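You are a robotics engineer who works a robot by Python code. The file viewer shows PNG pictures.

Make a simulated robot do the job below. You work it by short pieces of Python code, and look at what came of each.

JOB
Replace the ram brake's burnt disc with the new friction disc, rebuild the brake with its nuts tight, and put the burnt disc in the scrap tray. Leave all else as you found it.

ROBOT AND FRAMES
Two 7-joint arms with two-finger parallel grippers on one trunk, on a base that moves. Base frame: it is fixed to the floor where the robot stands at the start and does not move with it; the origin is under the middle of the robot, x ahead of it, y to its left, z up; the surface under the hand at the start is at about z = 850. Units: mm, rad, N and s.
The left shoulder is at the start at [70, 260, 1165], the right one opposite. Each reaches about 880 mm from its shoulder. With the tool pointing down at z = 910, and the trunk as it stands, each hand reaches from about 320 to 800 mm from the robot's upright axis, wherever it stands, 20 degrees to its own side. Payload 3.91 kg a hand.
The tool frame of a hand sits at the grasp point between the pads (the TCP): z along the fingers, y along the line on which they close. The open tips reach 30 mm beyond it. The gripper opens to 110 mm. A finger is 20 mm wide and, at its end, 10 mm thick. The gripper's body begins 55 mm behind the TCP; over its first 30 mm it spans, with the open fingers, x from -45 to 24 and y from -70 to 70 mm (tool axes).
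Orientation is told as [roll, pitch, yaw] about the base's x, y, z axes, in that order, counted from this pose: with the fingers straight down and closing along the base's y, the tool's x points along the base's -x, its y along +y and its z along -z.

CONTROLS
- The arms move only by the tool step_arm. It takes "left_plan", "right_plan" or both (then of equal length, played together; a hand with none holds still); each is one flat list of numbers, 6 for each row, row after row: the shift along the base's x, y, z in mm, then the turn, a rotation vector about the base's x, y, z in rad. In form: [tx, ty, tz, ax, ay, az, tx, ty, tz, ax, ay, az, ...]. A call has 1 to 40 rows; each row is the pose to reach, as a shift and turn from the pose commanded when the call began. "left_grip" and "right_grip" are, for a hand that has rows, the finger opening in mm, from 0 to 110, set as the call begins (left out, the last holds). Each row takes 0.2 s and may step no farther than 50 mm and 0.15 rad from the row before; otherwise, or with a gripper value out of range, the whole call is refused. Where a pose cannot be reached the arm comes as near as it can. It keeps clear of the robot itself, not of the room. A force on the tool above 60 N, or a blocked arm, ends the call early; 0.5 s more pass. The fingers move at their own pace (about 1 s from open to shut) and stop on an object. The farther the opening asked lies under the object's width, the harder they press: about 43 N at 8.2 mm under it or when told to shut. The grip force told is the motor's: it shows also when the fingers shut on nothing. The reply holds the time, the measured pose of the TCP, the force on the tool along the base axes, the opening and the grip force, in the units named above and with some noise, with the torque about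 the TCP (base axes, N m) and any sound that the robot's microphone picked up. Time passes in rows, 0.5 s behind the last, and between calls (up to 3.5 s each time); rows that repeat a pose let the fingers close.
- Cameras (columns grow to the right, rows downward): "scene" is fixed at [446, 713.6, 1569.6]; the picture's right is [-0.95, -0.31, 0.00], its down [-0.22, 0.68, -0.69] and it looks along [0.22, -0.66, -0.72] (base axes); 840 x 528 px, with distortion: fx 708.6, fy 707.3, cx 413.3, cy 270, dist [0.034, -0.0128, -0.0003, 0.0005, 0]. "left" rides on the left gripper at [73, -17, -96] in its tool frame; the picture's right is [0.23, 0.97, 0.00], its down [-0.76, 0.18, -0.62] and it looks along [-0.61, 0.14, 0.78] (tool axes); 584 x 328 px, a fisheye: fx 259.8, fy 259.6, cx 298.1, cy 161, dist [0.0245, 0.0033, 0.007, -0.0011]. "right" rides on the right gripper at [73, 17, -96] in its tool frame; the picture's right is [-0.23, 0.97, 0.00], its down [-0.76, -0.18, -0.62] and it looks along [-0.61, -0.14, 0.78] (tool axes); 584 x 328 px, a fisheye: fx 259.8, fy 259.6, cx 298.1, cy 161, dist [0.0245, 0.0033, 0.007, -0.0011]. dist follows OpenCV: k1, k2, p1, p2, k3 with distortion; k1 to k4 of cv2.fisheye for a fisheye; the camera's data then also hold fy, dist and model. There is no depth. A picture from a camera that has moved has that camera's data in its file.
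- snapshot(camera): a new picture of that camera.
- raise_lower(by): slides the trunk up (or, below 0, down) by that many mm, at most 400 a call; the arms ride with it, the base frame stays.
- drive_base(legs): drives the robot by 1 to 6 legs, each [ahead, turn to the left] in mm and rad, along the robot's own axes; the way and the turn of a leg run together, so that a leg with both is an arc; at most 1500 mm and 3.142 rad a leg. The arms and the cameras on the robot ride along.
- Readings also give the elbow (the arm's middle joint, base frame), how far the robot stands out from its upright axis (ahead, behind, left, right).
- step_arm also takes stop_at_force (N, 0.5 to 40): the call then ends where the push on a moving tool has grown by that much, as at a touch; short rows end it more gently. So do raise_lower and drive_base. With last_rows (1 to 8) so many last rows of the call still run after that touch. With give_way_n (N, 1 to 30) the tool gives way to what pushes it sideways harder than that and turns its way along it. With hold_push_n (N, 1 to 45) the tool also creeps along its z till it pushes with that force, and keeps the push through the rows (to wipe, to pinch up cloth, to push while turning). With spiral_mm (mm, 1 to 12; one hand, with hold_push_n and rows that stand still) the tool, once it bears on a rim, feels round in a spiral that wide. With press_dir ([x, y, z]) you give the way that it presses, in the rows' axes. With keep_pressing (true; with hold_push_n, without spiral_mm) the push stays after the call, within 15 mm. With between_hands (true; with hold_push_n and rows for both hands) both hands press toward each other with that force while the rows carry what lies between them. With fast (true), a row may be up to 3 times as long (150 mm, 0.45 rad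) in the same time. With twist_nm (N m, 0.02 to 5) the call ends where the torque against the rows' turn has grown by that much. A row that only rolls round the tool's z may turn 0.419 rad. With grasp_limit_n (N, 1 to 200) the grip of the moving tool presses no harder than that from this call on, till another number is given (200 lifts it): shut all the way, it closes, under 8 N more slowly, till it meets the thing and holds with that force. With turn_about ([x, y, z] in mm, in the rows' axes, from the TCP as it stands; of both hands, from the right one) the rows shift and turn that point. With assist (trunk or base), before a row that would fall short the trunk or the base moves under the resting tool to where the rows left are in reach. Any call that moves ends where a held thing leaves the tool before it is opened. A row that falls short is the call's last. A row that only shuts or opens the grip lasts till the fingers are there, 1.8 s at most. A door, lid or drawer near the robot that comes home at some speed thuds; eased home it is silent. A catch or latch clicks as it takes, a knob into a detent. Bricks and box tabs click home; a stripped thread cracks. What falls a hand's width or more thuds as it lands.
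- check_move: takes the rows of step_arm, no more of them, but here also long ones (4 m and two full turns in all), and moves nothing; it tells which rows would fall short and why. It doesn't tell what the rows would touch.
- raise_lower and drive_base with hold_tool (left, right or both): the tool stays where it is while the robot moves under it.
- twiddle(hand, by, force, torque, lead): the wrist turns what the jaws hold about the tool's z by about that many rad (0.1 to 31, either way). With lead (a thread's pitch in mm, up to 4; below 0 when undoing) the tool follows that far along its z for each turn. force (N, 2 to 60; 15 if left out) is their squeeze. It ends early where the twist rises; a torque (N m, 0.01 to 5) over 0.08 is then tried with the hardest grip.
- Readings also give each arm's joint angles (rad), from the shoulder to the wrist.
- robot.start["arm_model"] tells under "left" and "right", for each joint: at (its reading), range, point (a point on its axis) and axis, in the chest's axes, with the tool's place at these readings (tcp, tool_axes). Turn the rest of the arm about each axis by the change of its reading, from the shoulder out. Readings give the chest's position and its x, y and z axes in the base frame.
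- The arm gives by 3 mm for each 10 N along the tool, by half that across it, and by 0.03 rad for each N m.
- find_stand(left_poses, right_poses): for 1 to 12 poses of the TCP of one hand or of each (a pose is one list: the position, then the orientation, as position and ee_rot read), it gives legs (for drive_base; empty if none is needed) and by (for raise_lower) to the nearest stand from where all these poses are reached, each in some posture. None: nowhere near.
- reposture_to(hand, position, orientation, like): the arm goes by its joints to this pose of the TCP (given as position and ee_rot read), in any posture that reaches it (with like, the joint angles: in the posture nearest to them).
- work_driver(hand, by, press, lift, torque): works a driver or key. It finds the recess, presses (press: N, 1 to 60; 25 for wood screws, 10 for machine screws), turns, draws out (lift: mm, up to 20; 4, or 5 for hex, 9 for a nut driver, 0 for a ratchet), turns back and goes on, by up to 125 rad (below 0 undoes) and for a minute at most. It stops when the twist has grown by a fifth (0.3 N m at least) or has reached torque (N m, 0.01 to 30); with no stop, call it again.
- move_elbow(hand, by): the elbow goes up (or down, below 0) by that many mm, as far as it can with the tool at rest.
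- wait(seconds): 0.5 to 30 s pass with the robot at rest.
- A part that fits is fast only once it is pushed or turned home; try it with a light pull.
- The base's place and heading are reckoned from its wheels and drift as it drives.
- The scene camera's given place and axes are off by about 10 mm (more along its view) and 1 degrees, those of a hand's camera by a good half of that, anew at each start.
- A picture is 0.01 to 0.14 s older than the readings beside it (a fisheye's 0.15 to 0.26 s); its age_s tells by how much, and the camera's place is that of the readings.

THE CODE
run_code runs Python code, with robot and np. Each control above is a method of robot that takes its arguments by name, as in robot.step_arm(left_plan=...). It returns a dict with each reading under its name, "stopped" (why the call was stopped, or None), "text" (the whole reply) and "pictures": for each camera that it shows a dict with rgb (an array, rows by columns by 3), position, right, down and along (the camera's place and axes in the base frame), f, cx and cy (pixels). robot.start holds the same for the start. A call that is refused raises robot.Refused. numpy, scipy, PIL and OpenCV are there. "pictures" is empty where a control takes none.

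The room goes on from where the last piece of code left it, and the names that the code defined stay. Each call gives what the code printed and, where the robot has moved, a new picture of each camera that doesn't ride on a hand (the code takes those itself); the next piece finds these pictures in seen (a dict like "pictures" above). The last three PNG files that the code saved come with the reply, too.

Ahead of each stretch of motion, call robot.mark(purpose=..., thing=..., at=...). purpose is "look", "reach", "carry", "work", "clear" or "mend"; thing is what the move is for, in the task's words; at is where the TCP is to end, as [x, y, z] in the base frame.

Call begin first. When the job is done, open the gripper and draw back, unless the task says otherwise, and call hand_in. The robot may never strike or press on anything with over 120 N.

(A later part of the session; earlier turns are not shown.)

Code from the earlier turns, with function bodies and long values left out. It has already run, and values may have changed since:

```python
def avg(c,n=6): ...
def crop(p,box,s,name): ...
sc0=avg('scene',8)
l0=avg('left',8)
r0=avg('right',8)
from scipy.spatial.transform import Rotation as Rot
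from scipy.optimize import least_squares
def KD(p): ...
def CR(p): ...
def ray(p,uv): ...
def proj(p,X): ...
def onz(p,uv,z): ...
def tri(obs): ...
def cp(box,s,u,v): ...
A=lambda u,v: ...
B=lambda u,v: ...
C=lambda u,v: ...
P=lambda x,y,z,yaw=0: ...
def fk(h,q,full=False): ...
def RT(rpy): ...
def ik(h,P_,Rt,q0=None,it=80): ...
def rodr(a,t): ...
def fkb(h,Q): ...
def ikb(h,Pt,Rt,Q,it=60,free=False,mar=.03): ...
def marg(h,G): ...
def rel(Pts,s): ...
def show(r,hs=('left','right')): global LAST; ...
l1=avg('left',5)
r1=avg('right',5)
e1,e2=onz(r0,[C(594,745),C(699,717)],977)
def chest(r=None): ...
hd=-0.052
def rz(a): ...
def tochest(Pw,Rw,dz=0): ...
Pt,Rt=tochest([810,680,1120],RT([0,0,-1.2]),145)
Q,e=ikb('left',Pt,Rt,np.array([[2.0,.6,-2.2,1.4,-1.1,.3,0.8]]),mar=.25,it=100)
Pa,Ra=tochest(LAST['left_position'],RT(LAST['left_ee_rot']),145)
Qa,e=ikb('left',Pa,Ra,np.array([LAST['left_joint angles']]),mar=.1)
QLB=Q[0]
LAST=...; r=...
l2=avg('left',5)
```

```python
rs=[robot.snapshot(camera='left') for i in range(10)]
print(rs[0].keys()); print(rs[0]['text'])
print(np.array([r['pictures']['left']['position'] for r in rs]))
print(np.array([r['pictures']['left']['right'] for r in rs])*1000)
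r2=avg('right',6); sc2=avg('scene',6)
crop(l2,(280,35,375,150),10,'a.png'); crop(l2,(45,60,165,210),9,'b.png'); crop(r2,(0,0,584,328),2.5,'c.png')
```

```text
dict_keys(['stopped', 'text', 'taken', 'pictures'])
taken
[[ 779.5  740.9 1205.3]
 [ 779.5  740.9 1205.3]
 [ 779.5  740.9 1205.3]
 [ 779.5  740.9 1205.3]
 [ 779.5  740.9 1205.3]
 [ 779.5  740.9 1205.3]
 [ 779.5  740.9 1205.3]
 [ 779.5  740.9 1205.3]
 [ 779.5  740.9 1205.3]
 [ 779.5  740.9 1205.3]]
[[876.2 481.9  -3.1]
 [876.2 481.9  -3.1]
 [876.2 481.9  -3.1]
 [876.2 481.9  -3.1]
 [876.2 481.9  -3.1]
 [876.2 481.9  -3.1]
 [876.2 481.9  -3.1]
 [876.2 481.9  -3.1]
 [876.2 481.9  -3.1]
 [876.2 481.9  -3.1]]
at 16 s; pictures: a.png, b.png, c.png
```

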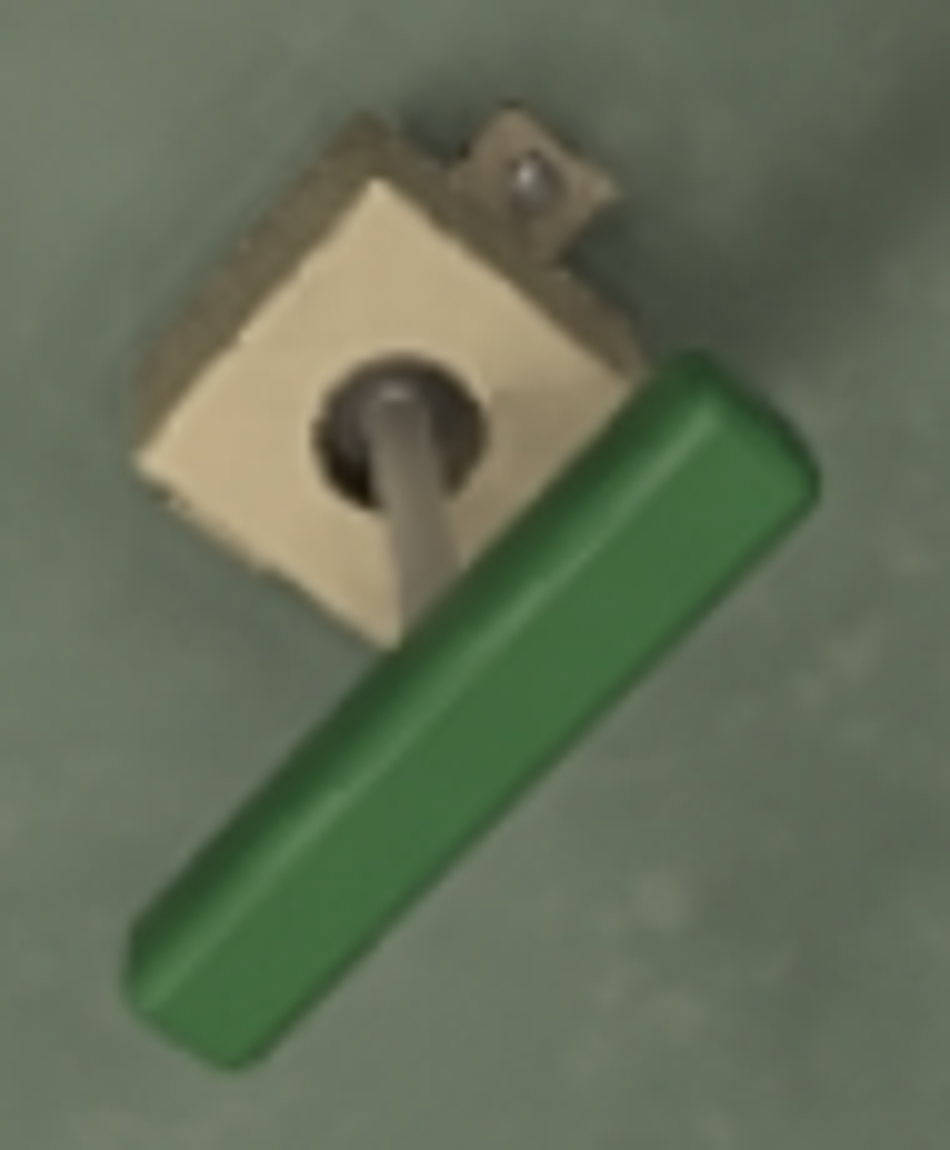

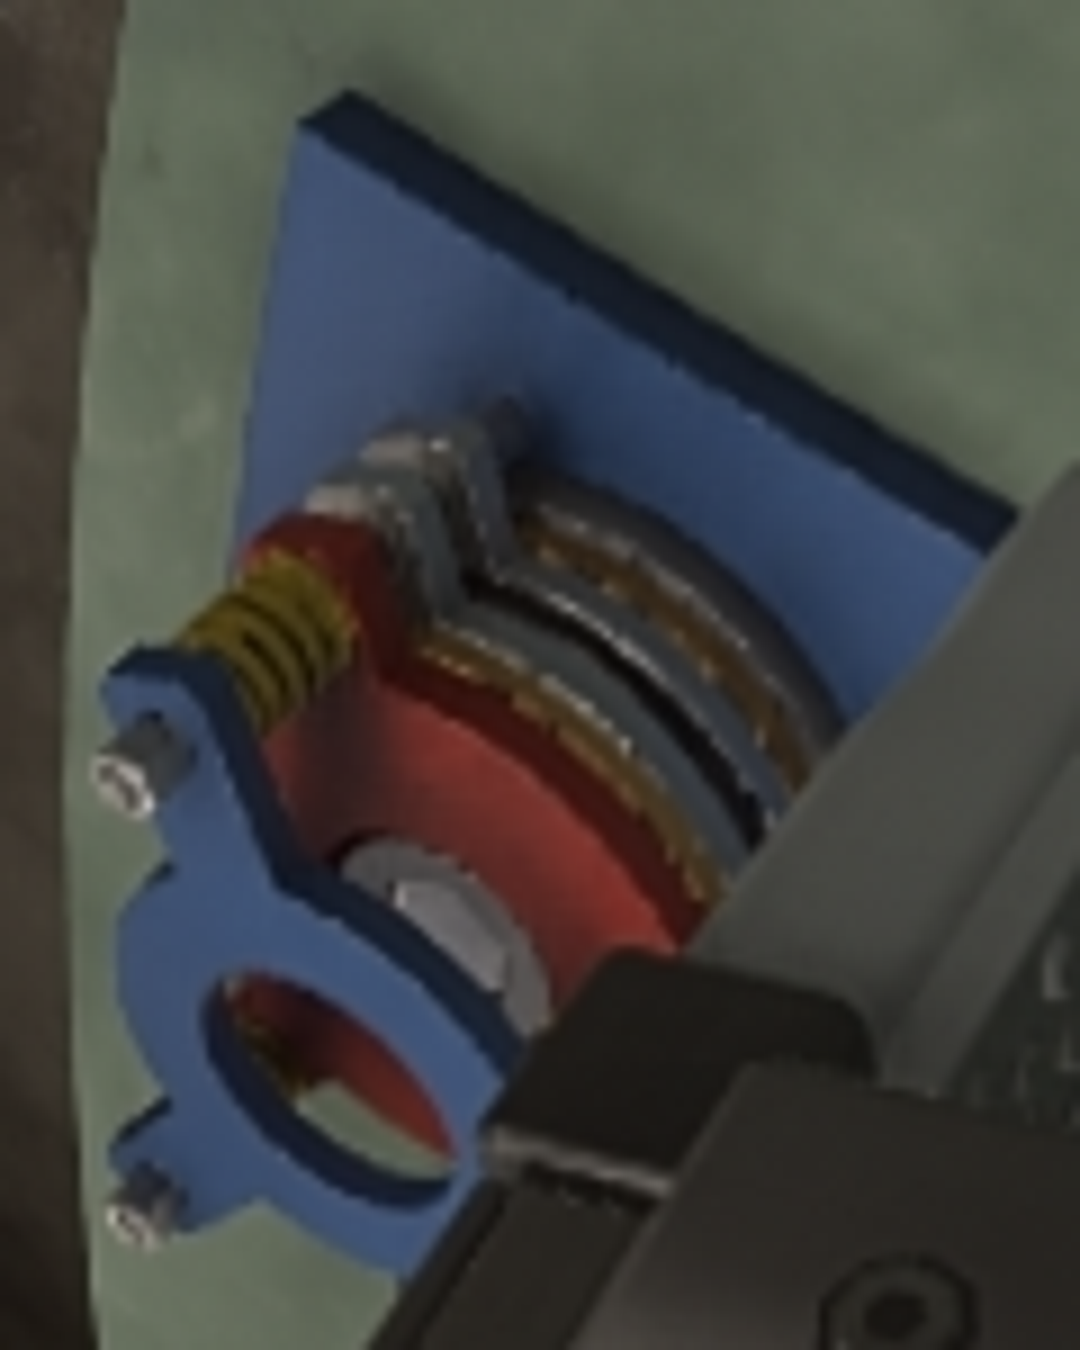

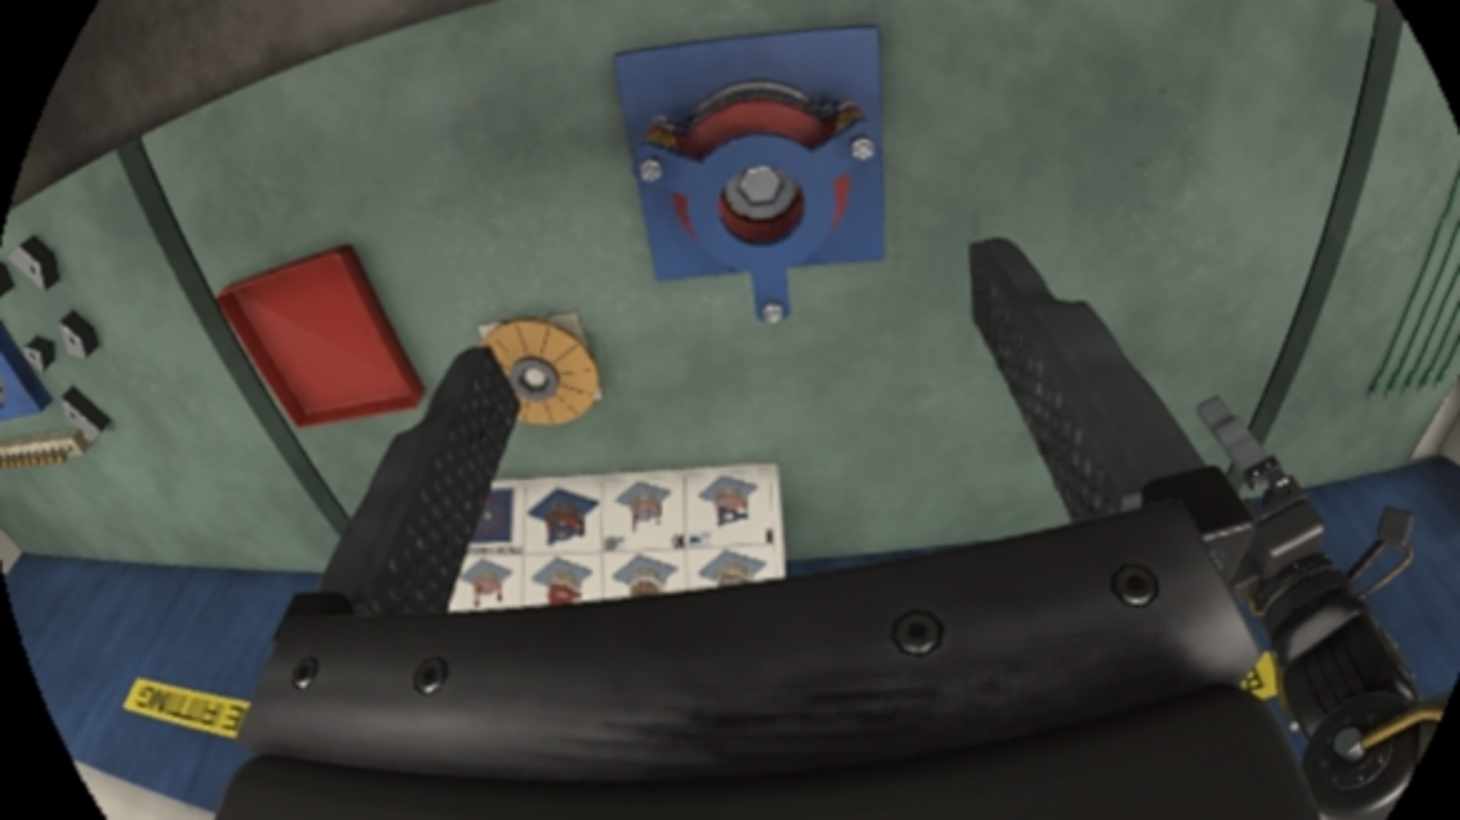

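```python
a=robot.snapshot(camera='left')['pictures']['left']['rgb'].astype(float); b=robot.snapshot(camera='left')['pictures']['left']['rgb'].astype(float); print(np.abs(a-b).mean())
crop(r2,(235,0,365,140),9,'a.png'); crop(r2,(80,90,330,200),6,'b.png'); crop(sc2,(140,90,600,350),3.3,'c.png')
```

```text
9.344329477113265
at 16 s; pictures: a.png, b.png, c.png
```

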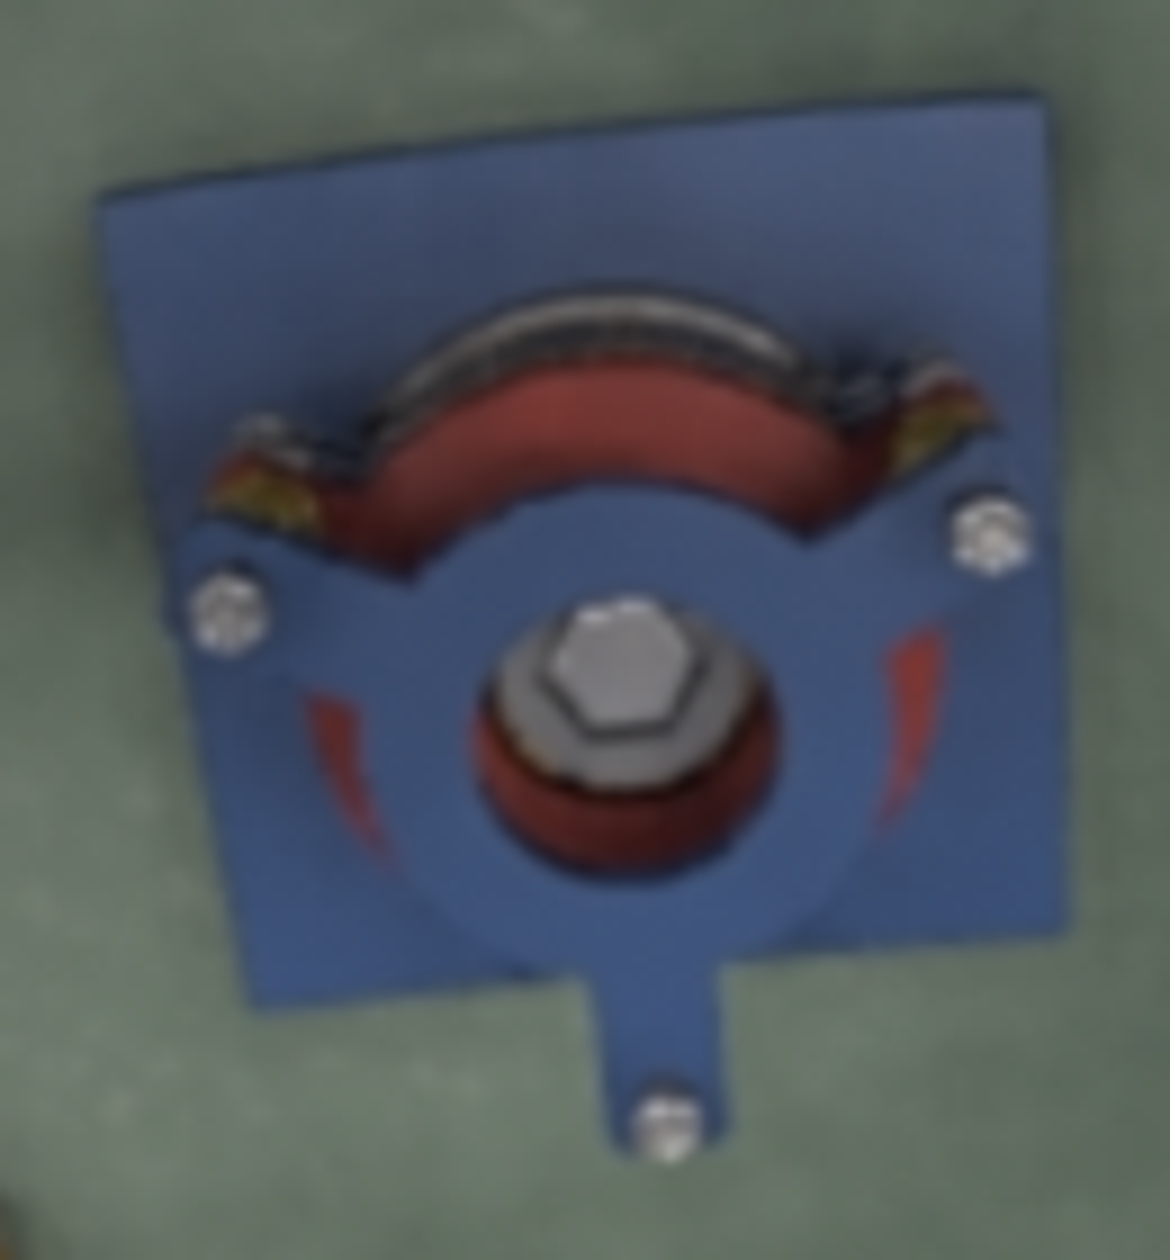

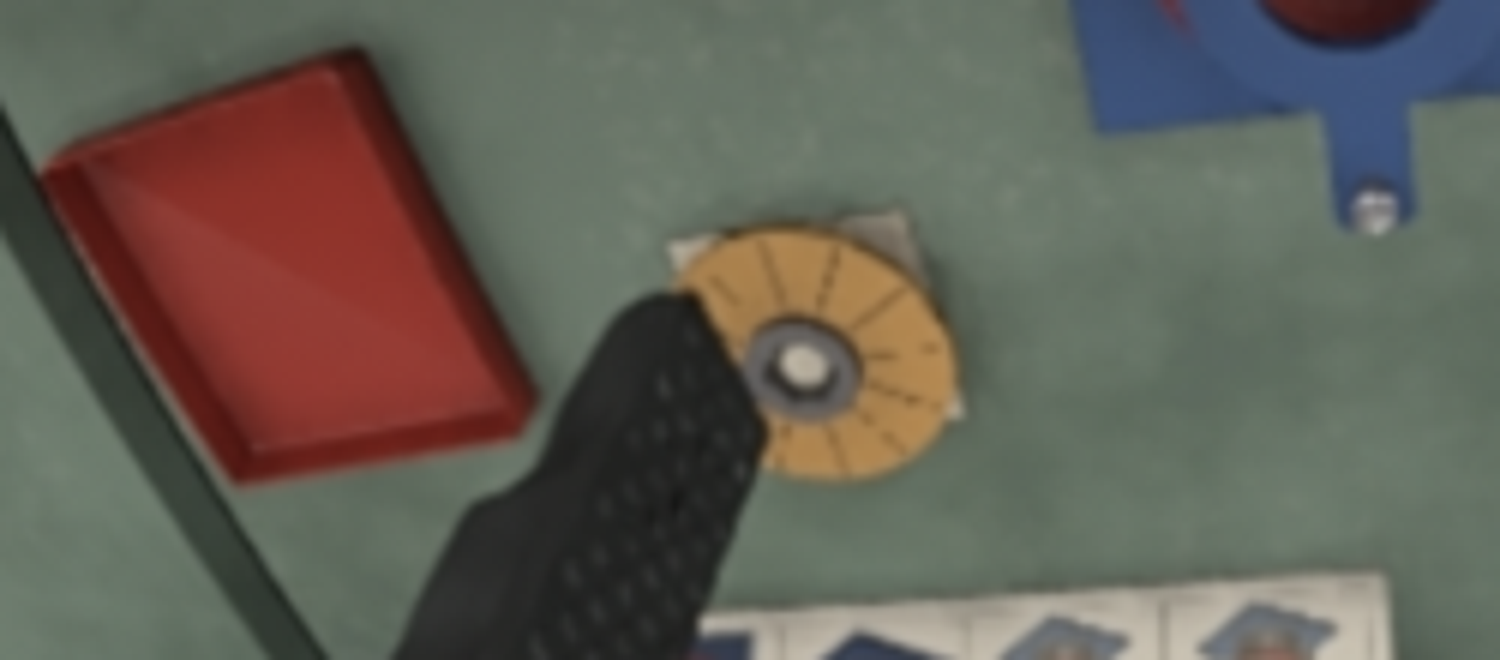

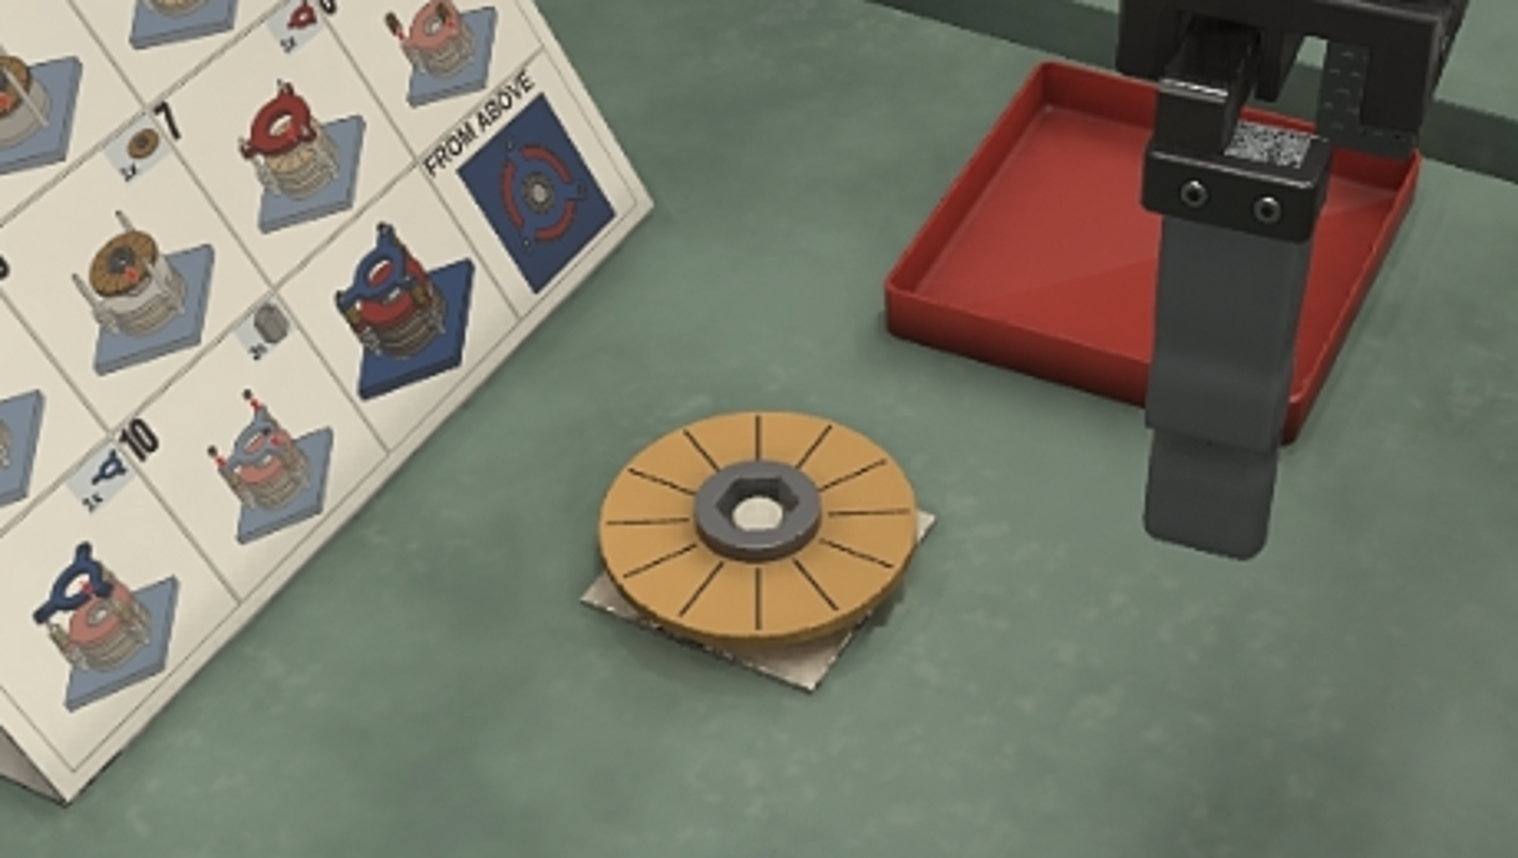

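```python
PICS={}; OBS=[]
def reg(name,p,cam,ep=1): PICS[name]=(p,cam,ep); p['cam']=cam; p['name']=name
def obs(name,box,s,d,sig=0.4):
    for k,v in d.items():
        OBS[:]=[o for o in OBS if not(o[0]==name and o[1]==k)]
        OBS.append((name,k,cp(box,s,*v[:2]),v[2] if len(v)>2 else sig))
reg('sc',sc0,'scene',1);reg('l0',l0,'left',0);reg('r0',r0,'right',0);reg('l1',l1,'left');reg('r1',r1,'right');reg('l2',l2,'left');reg('r2',r2,'right')
obs('sc',(260,320),5,dict(N1=(741,751),N2=(1066,180),N3=(371,209),PNR=(1368,497),PFL=(55,885),PFR=(558,151)))
obs('sc',(300,195),9,dict(S1=(143,688),S2=(775,937),S3=(1113,464),DP=(628,457)),.6)
obs('sc',(140,90),3.3,dict(SH1=(66,803)),.8)
obs('l0',(160,30),6,dict(N1=(787,940),PNR=(175,120),PNL=(1051,424),PFL=(730,1006)))
obs('r0',(420,80),5,dict(N1=(603,411),N2=(341,433),PNR=(141,89),PNL=(540,103),BH=(575,628,.7)),.5)
obs('r0',(0,0),2.6,dict(S3=(874,505),S2=(998,498),DP=(935,564)),.7)
obs('r1',(220,10),8,dict(N1=(1168,692),N2=(208,787),N3=(749,1351),PNR=(72,218),PNL=(1201,99),PFL=(1187,1030),PFR=(283,1117)))
obs('r2',(235,0),9,dict(N1=(991,537),N2=(229,615),N3=(667,1128),PNR=(99,208),PNL=(1046,103),PFL=(1070,937),PFR=(251,1012)))
obs('r2',(80,90),6,dict(S3=(668,247),S2=(906,210),S1=(965,418),DP=(803,364),SH1=(1384,572)),.7)
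obs('l1',(180,140),14,dict(BH=(453,583),BA=(278,381),BB=(691,490),BC=(611,775,.7),BD=(243,667,.7),BS=(762,455)),.3)
obs('l1',(0,0),2.5,dict(PFL=(244,190),SH1=(181,419)),.7)
obs('l2',(280,35),10,dict(BH=(401,435),BA=(135,460),BB=(375,178),BS=(531,182),BD=(398,655,.7)),.3)
obs('l2',(45,60),9,dict(N1=(124,785),N2=(133,1224),PNL=(300,123)),.5)
CAL={c:np.zeros(6) for c in ('scene','left','right')}; EP=np.zeros(3); PN={}; PT={}
def corr(p,cam=None,cal=None,ep=None,pn=None):
    cam=cam or p['cam']; c=CAL[cam] if cal is None else cal
    R=CR(p); pos=p['position']+R.T@c[:3]; R=Rot.from_rotvec(c[3:]).as_matrix()@R
    if pn is None: pn=PN.get(p.get('name'))
    if pn is not None: pos=pos+pn[:3]; R=R@Rot.from_rotvec(pn[3:]).as_matrix().T
    if ep is not None:
        Z=rz(ep[2]); pos=Z@pos+[ep[0],ep[1],0]; R=R@Z.T
    q=dict(p); q.update(position=pos,right=R[0],down=R[1],along=R[2]); return q
EXTRA=[]
def con_brake(P):
    o=[(P['N1'][2]-P['N2'][2])/.2,(P['N1'][2]-P['N3'][2])/.2]+[(P[k][2]-P['PNL'][2])/.2 for k in ('PNR','PFL','PFR')]
    n=np.linalg.norm
    o+=[(n(P['N1']-P['N2'])-n(P['N1']-P['N3']))/.2,(n(P['N1']-P['N2'])-n(P['N2']-P['N3']))/.2]
    o+=list((P['PNL']+P['PFR']-P['PNR']-P['PFL'])[:2]/.3)+[(n(P['PNL']-P['PFR'])-n(P['PNR']-P['PFL']))/.3]
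    o+=list(((P['N1']+P['N2']+P['N3'])/3-(P['PNL']+P['PFR'])/2)[:2]/1.)
    o+=[(P[k][2]-P['BH'][2])/.3 for k in ('BA','BB','BC','BD')]+[(P['S1'][2]-P['S2'][2])/.3,(P['S3'][2]-P['S2'][2])/.3]
    return o
EXTRA.append(con_brake)
def bundle(verbose=True,spos=.6,srot=.0015):
    global EP
    names=sorted({o[1] for o in OBS}); pn=[n for n in PICS if PICS[n][1]!='scene' and any(o[0]==n for o in OBS)]
    for k in names:
        if k not in PT:
            oo=[(corr(PICS[o[0]][0]),o[2]) for o in OBS if o[1]==k]
            PT[k]=tri(oo)[0] if len(oo)>1 else onz(oo[0][0],oo[0][1],890)
    x0=np.r_[CAL['scene'],CAL['left'],CAL['right'],EP,np.concatenate([PN.get(n,np.zeros(6)) for n in pn]),np.concatenate([PT[k] for k in names])]
    by={n:[o for o in OBS if o[0]==n] for n in PICS}
    def unpack(x):
        cal=dict(scene=x[:6],left=x[6:12],right=x[12:18]); i=21+6*len(pn)
        return cal,x[18:21],{n:x[21+6*j:27+6*j] for j,n in enumerate(pn)},{k:x[i+3*j:i+3*j+3] for j,k in enumerate(names)}
    def res(x,det=False):
        cal,ep,pp,P=unpack(x); o=[];D={}
        for n,(p,cam,e) in PICS.items():
            if not by[n]: continue
            q=corr(p,cam,cal[cam],ep if e==0 else None,pp.get(n,np.zeros(6)))
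            d=proj(q,np.array([P[b[1]] for b in by[n]]))-np.array([b[2] for b in by[n]]); D[n]=d
            o.append((d/np.array([b[3] for b in by[n]])[:,None]).ravel())
        if det: return D
        o+=[cal['scene']/[15,15,20,.025,.025,.025],cal['left']/[4,4,6,.012,.012,.012],cal['right']/[4,4,6,.012,.012,.012],ep/[10,10,.02]]+[pp[n]/([spos]*3+[srot]*3) for n in pn]
        for f in EXTRA: o.append(np.array(f(P) if f.__code__.co_argcount==1 else f(P,cal)))
        return np.concatenate(o)
    s=least_squares(res,x0,x_scale='jac',loss='soft_l1',f_scale=2,max_nfev=25)
    cal,EP,pp,P=unpack(s.x); CAL.update(cal); PN.update(pp); PT.update(P)
    cov=np.linalg.pinv(s.jac.T@s.jac,rcond=1e-14); sd=unpack(np.sqrt(np.diag(cov)))
    if verbose:
        print('cost',s.cost,len(s.fun)-len(s.x))
        for c in cal: print(c,cal[c][:3],np.degrees(cal[c][3:]),'+-',sd[0][c][:3],np.degrees(sd[0][c][3:]))
        print('drift',EP[:2],np.degrees(EP[2]))
        for n,d in res(s.x,True).items(): print(n,'rms %.2f'%np.sqrt((d**2).mean()),[(b[1],list(v.round(1))) for b,v in zip(by[n],d) if np.abs(v).max()>2*b[3]],(pp[n][:3],pp[n][3:]*1000) if n in pp else '')
        for k in names: print(k,P[k],'+-',sd[3][k])
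bundle()
```

```text
cost 31.51931246418736 80
scene [-1.98  9.77  0.37] [ 0.42  0.13 -0.29] +- [3.49 3.68 4.56] [0.19 0.33 0.32]
left [ 0.22  0.4  -7.74] [0.04 0.04 0.58] +- [2.27 2.68 3.37] [0.22 0.3  0.33]
right [ 0.58 -0.93 -3.91] [ 0.12 -0.18  0.29] +- [2.54 2.85 3.7 ] [0.19 0.27 0.33]
drift [-11.24   1.82] -0.07795840929656095
sc rms 0.26 [] 
l0 rms 0.39 [('PNR', [np.float64(-0.0), np.float64(-0.8)])] (array([-0.17, -0.37, -0.  ]), array([-0.28,  0.14, -0.94]))
r0 rms 0.54 [] (array([ 0.1 ,  0.44, -0.04]), array([0.78, 0.06, 0.42]))
l1 rms 0.39 [] (array([-0.31, -0.12, -0.23]), array([-0.27,  1.32,  0.14]))
r1 rms 0.24 [] (array([-0.65, -0.47, -0.4 ]), array([-0.58,  1.42, -0.76]))
l2 rms 0.18 [] (array([ 0.73, -0.27,  0.3 ]), array([-1.3 , -1.09,  1.03]))
r2 rms 0.27 [] (array([0.45, 0.08, 0.47]), array([-0.14, -1.49,  0.45]))
BA [832.   628.82 881.79] +- [1.99 1.76 5.14]
BB [839.41 678.74 881.74] +- [2.14 1.96 5.14]
BC [890.8  669.03 881.75] +- [3.22 2.53 5.15]
BD [878.56 621.28 881.8 ] +- [2.57 2.15 5.15]
BH [860.85 649.58 881.77] +- [2.26 1.96 5.14]
BS [865.6  681.72 845.14] +- [2.45 2.12 5.65]
DP [722.99  76.27 877.26] +- [3.89 4.63 5.3 ]
N1 [547.21 433.3  985.02] +- [1.83 1.85 4.26]
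N2 [524.37 295.1  985.1 ] +- [2.54 2.69 4.26]
N3 [655.38 344.36 984.97] +- [2.11 2.3  4.27]
PFL [695.99 445.17 862.79] +- [1.69 1.82 4.8 ]
PFR [662.02 235.51 862.94] +- [2.71 3.13 4.8 ]
PNL [487.87 479.02 862.85] +- [1.96 1.9  4.79]
PNR [453.93 269.46 862.84] +- [2.96 3.11 4.79]
S1 [785.11 124.77 854.55] +- [3.74 4.38 5.26]
S2 [676.2  142.55 854.52] +- [3.41 4.03 5.26]
S3 [658.7   32.02 854.48] +- [4.11 4.89 5.26]
SH1 [932.98 282.37 849.54] +- [4.27 4.31 6.13]
at 16 s; pictures: none, as the robot has not moved
```

```python
q=corr(l2)
for z in (950,960,970,980,990):
    c=onz(q,[cp((280,35),10,*u) for u in [(712,395),(818,482),(237,1070),(140,1012)]],z)
    d=(c[0]+c[1]-c[2]-c[3])/2
    print(z,c.mean(0),np.linalg.norm(d),np.degrees(np.arctan2(d[1],d[0])),np.linalg.norm(c[0]-c[1]),np.linalg.norm(c[2]-c[3]))
q0=corr(r0,ep=EP)
print(tri([(q,cp((280,35),10,485,725)),(q0,C(649,738))]))
print(onz(q,[cp((280,35),10,*u) for u in [(313,435),(489,435),(401,353),(401,517)]],882))
```

```text
950 [869.97 639.81 950.  ] 100.07274652710218 81.3532009385672 15.76735978656609 14.463426639141653
960 [866.47 643.81 960.  ] 96.25166256453149 81.35320093856718 15.165313698061807 13.911168711857968
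970 [862.97 647.82 970.  ] 92.43057860196112 81.35320093856721 14.56326760955751 13.358910784574283
980 [859.47 651.83 980.  ] 88.6094946393904 81.3532009385672 13.9612215210531 12.806652857290597
990 [855.97 655.83 990.  ] 84.78841067681998 81.35320093856724 13.35917543254893 12.254394930007038
(array([861.91, 653.44, 973.11]), [array([-0.1, -0.2]), array([-0. ,  0.1])])
[[850.69 643.78 882.  ]
 [870.94 655.7  882.  ]
 [854.73 659.65 882.  ]
 [867.07 639.5  882.  ]]
at 16 s; pictures: none, as the robot has not moved
```

```python
def pose(h,r=None):
    r=r or LAST; return np.array(r[h+'_position'],float),np.array(r[h+'_ee_rot'],float)
def wrap(a): return (a+np.pi)%(2*np.pi)-np.pi
CMD={}
def sync(h):
    p,e=pose(h); CMD[h]=[p,e.copy()]
sync('left');sync('right')
CMD['left']=[np.array([815,675,1110.]),np.array([0,0,-1.3])]
def path(h,wps,v=45,w=0.14,blend=25,n=None,ease=True):
    """wps: list of (pos, rpy) absolute, yaw unwrapped; returns rows (relative to CMD)"""
    p0,e0=CMD[h]; W=np.array([np.r_[p0,e0]]+[np.r_[p,e] for p,e in wps],float)
    d=np.diff(W,axis=0); L=np.maximum(np.linalg.norm(d[:,:3],axis=1)/v,np.linalg.norm(d[:,3:],axis=1)/w); L=np.maximum(L,1e-6)
    s=np.r_[0,np.cumsum(L)]; T=s[-1]
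    N=n or max(1,int(np.ceil(T+(1.5 if ease and T>1.5 else 0))))
    t=np.arange(1,N+1)/N
    if ease and N>2:
        a=min(1.5/N,.45); vm=1/(1-a)
        t=np.where(t<a,vm*t*t/(2*a),np.where(t>1-a,1-vm*(1-t)**2/(2*a),vm*(t-a/2)))
    u=t*T; b=blend/v
    f=lambda uu: np.stack([np.interp(uu,s,W[:,k]) for k in range(6)],-1)
    bb=np.minimum(b,np.minimum(u,T-u))
    X=np.mean([f(u+bb*k) for k in np.linspace(-1,1,9)],0); X[-1]=W[-1]
    Ra=Rot.from_euler('xyz',e0)
    rv=(Rot.from_euler('xyz',X[:,3:])*Ra.inv()).as_rotvec()
    return np.c_[X[:,:3]-p0,rv],W[-1]
def go(left=None,right=None,lg=None,rg=None,v=45,w=.14,blend=25,check=False,hold=0,quiet=False,ease=True,**kw):
    pl={h:x for h,x in (('left',left),('right',right)) if x is not None}
    n=max(len(path(h,x,v,w,blend,ease=ease)[0]) for h,x in pl.items())
    ends={}
    for h,x in pl.items():
        rows,ends[h]=path(h,x,v,w,blend,n,ease); rows=np.vstack([rows]+[rows[-1:]]*hold); kw[h+'_plan']=[float(a) for a in rows.ravel()]
    if check:
        print(n,'rows:',robot.check_move(**{k:v_ for k,v_ in kw.items() if k.endswith('_plan')})['text']); return
    if lg is not None: kw['left_grip']=lg
    if rg is not None: kw['right_grip']=rg
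    r=robot.step_arm(**kw); show(r,() if quiet else tuple(pl))
    extra=[l for l in r['text'].split('\n') if not l.startswith(('t:','left_','right_','trunk','robot x','stands','chest'))]
    if extra: print('|'.join(extra))
    for h in pl:
        p,e=pose(h); e[2]=ends[h][5]+wrap(e[2]-ends[h][5])
        if r.get('stopped') or 'hold_push_n' in kw or 'give_way_n' in kw: CMD[h]=[p,e]
        else:
            CMD[h]=[ends[h][:3].copy(),ends[h][3:].copy()]
            if not quiet: print('  meas-cmd',p-CMD[h][0],((e-CMD[h][1])*1000).round())
    return r
def Y(a): return np.array([0,0,a],float)
def shot(cam,name=None,n=5):
    p=avg(cam,n); p['cam']=cam
    if cam!='scene': p['tcp'],p['rpy']=pose(cam); p['w']=LAST[cam+'_grip_width']
    if name: reg(name,p,cam)
    return p
args=dict(left=[([861,650,1040],Y(-1.723))],right=[([490,200,1250],Y(-1.8)),([500,90,1090],Y(-4.6))])
go(**args,check=True)
```

```text
34 rows: right hand would fall short: row 24, 25, 26, 27, 28, 29, 30, 31, 32, 33, 34 (row 24: joint 3, 4 at its end (1 is at the shoulder); short by 5.0 mm and 3.508 rad; the last pose is in reach with the trunk moved by 50.0 mm; with assist the robot looks for a place from which the rows are in reach)
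at 16 s; pictures: scene
```

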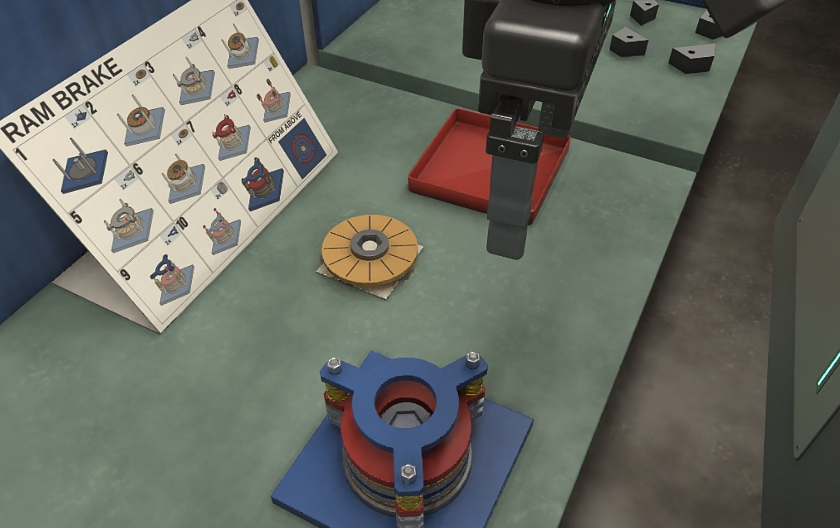

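```python
_path=path
def path(h,wps,v=45,w=0.14,blend=25,n=None,ease=True):
    rows,end=_path(h,wps,v,w,blend,n,ease); prev=np.zeros(3)
    for i in range(len(rows)):
        r=rows[i,3:]; a=np.linalg.norm(r)
        if a>1e-6:
            c=[r*(1+2*np.pi*k/a) for k in (-1,0,1)]; r=min(c,key=lambda x:np.linalg.norm(x-prev))
        rows[i,3:]=r; prev=r
    return rows,end
args=dict(left=[([861,650,1040],Y(-1.723))],right=[([600,200,1220],Y(-2.2)),([620,110,1080],Y(-4.5))])
go(**args,check=True)
```

```text
34 rows: every row is in reach
at 16 s; pictures: scene
```

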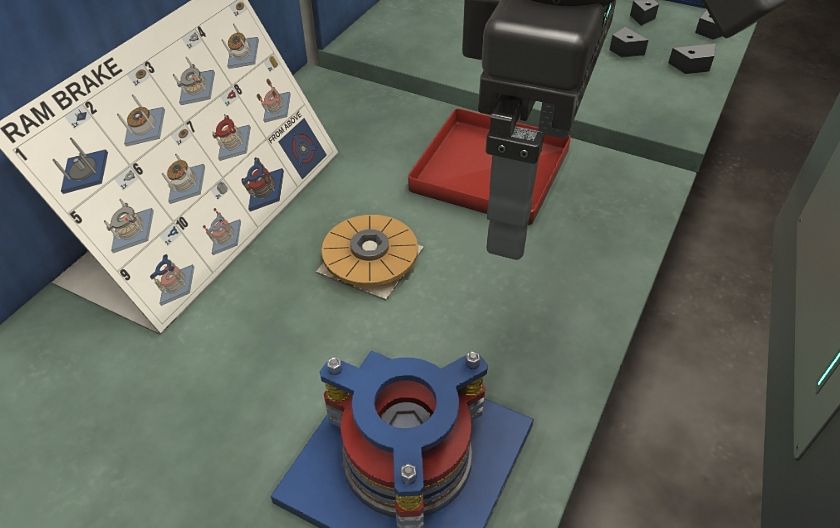

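```python
def mount(p):
    Rt=RT(p['rpy']); return Rt.T@(p['position']-p['tcp']), CR(p)@Rt
l2['tcp'],l2['rpy']=pose('left'); r2['tcp'],r2['rpy']=pose('right')
MNT={'left':mount(l2),'right':mount(r2)}; print(MNT)
def virt(cam,P_,e):
    q=dict(l2 if cam=='left' else r2); Rt=RT(e); R=MNT[cam][1]@Rt.T
    q.update(position=np.array(P_)+Rt@MNT[cam][0],right=R[0],down=R[1],along=R[2],name=None); return corr(q,cam)
tp,te=[600,140,1070],np.array([0,-.45,-4.62])
print(proj(virt('right',tp,te),np.array([PT[k] for k in('N1','N2','N3')])))
args=dict(left=[([861,650,1040],Y(-1.723))],right=[([590,220,1220],Y(-2.2)),(tp,te)])
go(**args,check=True)
```

```text
{'left': (array([ 72.57, -16.68, -96.24]), array([[ 0.22,  0.97, -0.  ],
       [-0.76,  0.18, -0.62],
       [-0.61,  0.14,  0.78]])), 'right': (array([ 72.27,  17.15, -94.64]), array([[-0.23,  0.97, -0.  ],
       [-0.76, -0.18, -0.62],
       [-0.61, -0.14,  0.78]]))}
[[343.46 186.97]
 [368.41 144.29]
 [266.81 175.07]]
35 rows: every row is in reach
at 16 s; pictures: scene
```

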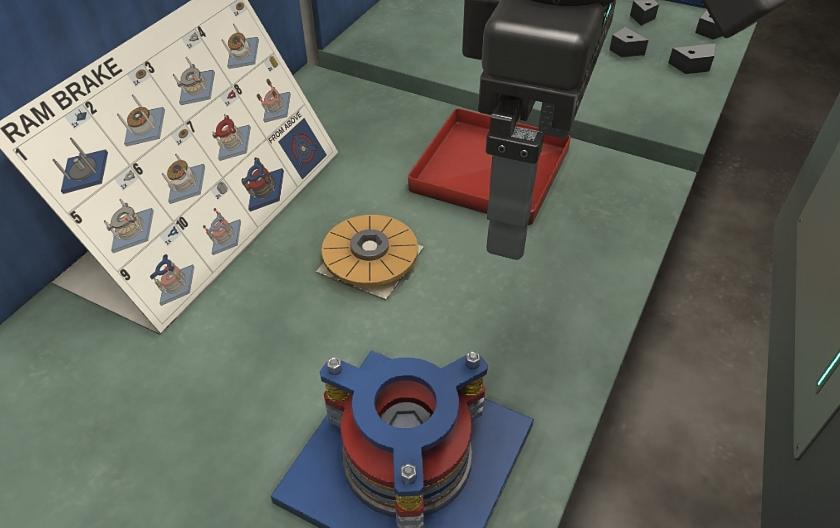

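```python
robot.mark(purpose='reach',thing='socket wrench',at=[861,650,965])
go(**args,lg=50)
l3=shot('left','l3'); r3=shot('right','r3')
print(mount(l3)[0],mount(r3)[0])
crop(l3,(200,20,400,230),6,'a.png'); crop(r3,(220,50,420,230),7,'b.png'); crop(r3,(0,0,584,328),2.5,'c.png')
```

```text
left [859.9, 649.2, 1037.6] [-0.003, -0.003, -1.721] F [-0.1, 0.1, -0.3] T [0.02, 0.01, -0.04] w 50.1 0.0 q [1.758, 0.288, -2.304, 0.846, -1.148, 0.578, 0.518]
right [599.4, 140.4, 1069.9] [-0.002, -0.45, 1.663] F [-0.3, 0.3, -0.7] T [-0.02, -0.04, -0.02] w 110.2 0.1 q [1.772, 0.831, -1.868, 2.115, -0.96, 0.223, 1.182]
left joints allow a turn about the tool's z of: [3.665, -2.793]|right joints allow a turn about the tool's z of: [1.745, -4.189]
  meas-cmd [-1.1 -0.8 -2.4] [-3. -3.  2.]
  meas-cmd [-0.6  0.4 -0.1] [-2.  0. -0.]
[ 74.59 -16.78 -96.87] [ 73.39  17.39 -95.34]
at 23 s; pictures: scene, a.png, b.png, c.png
```

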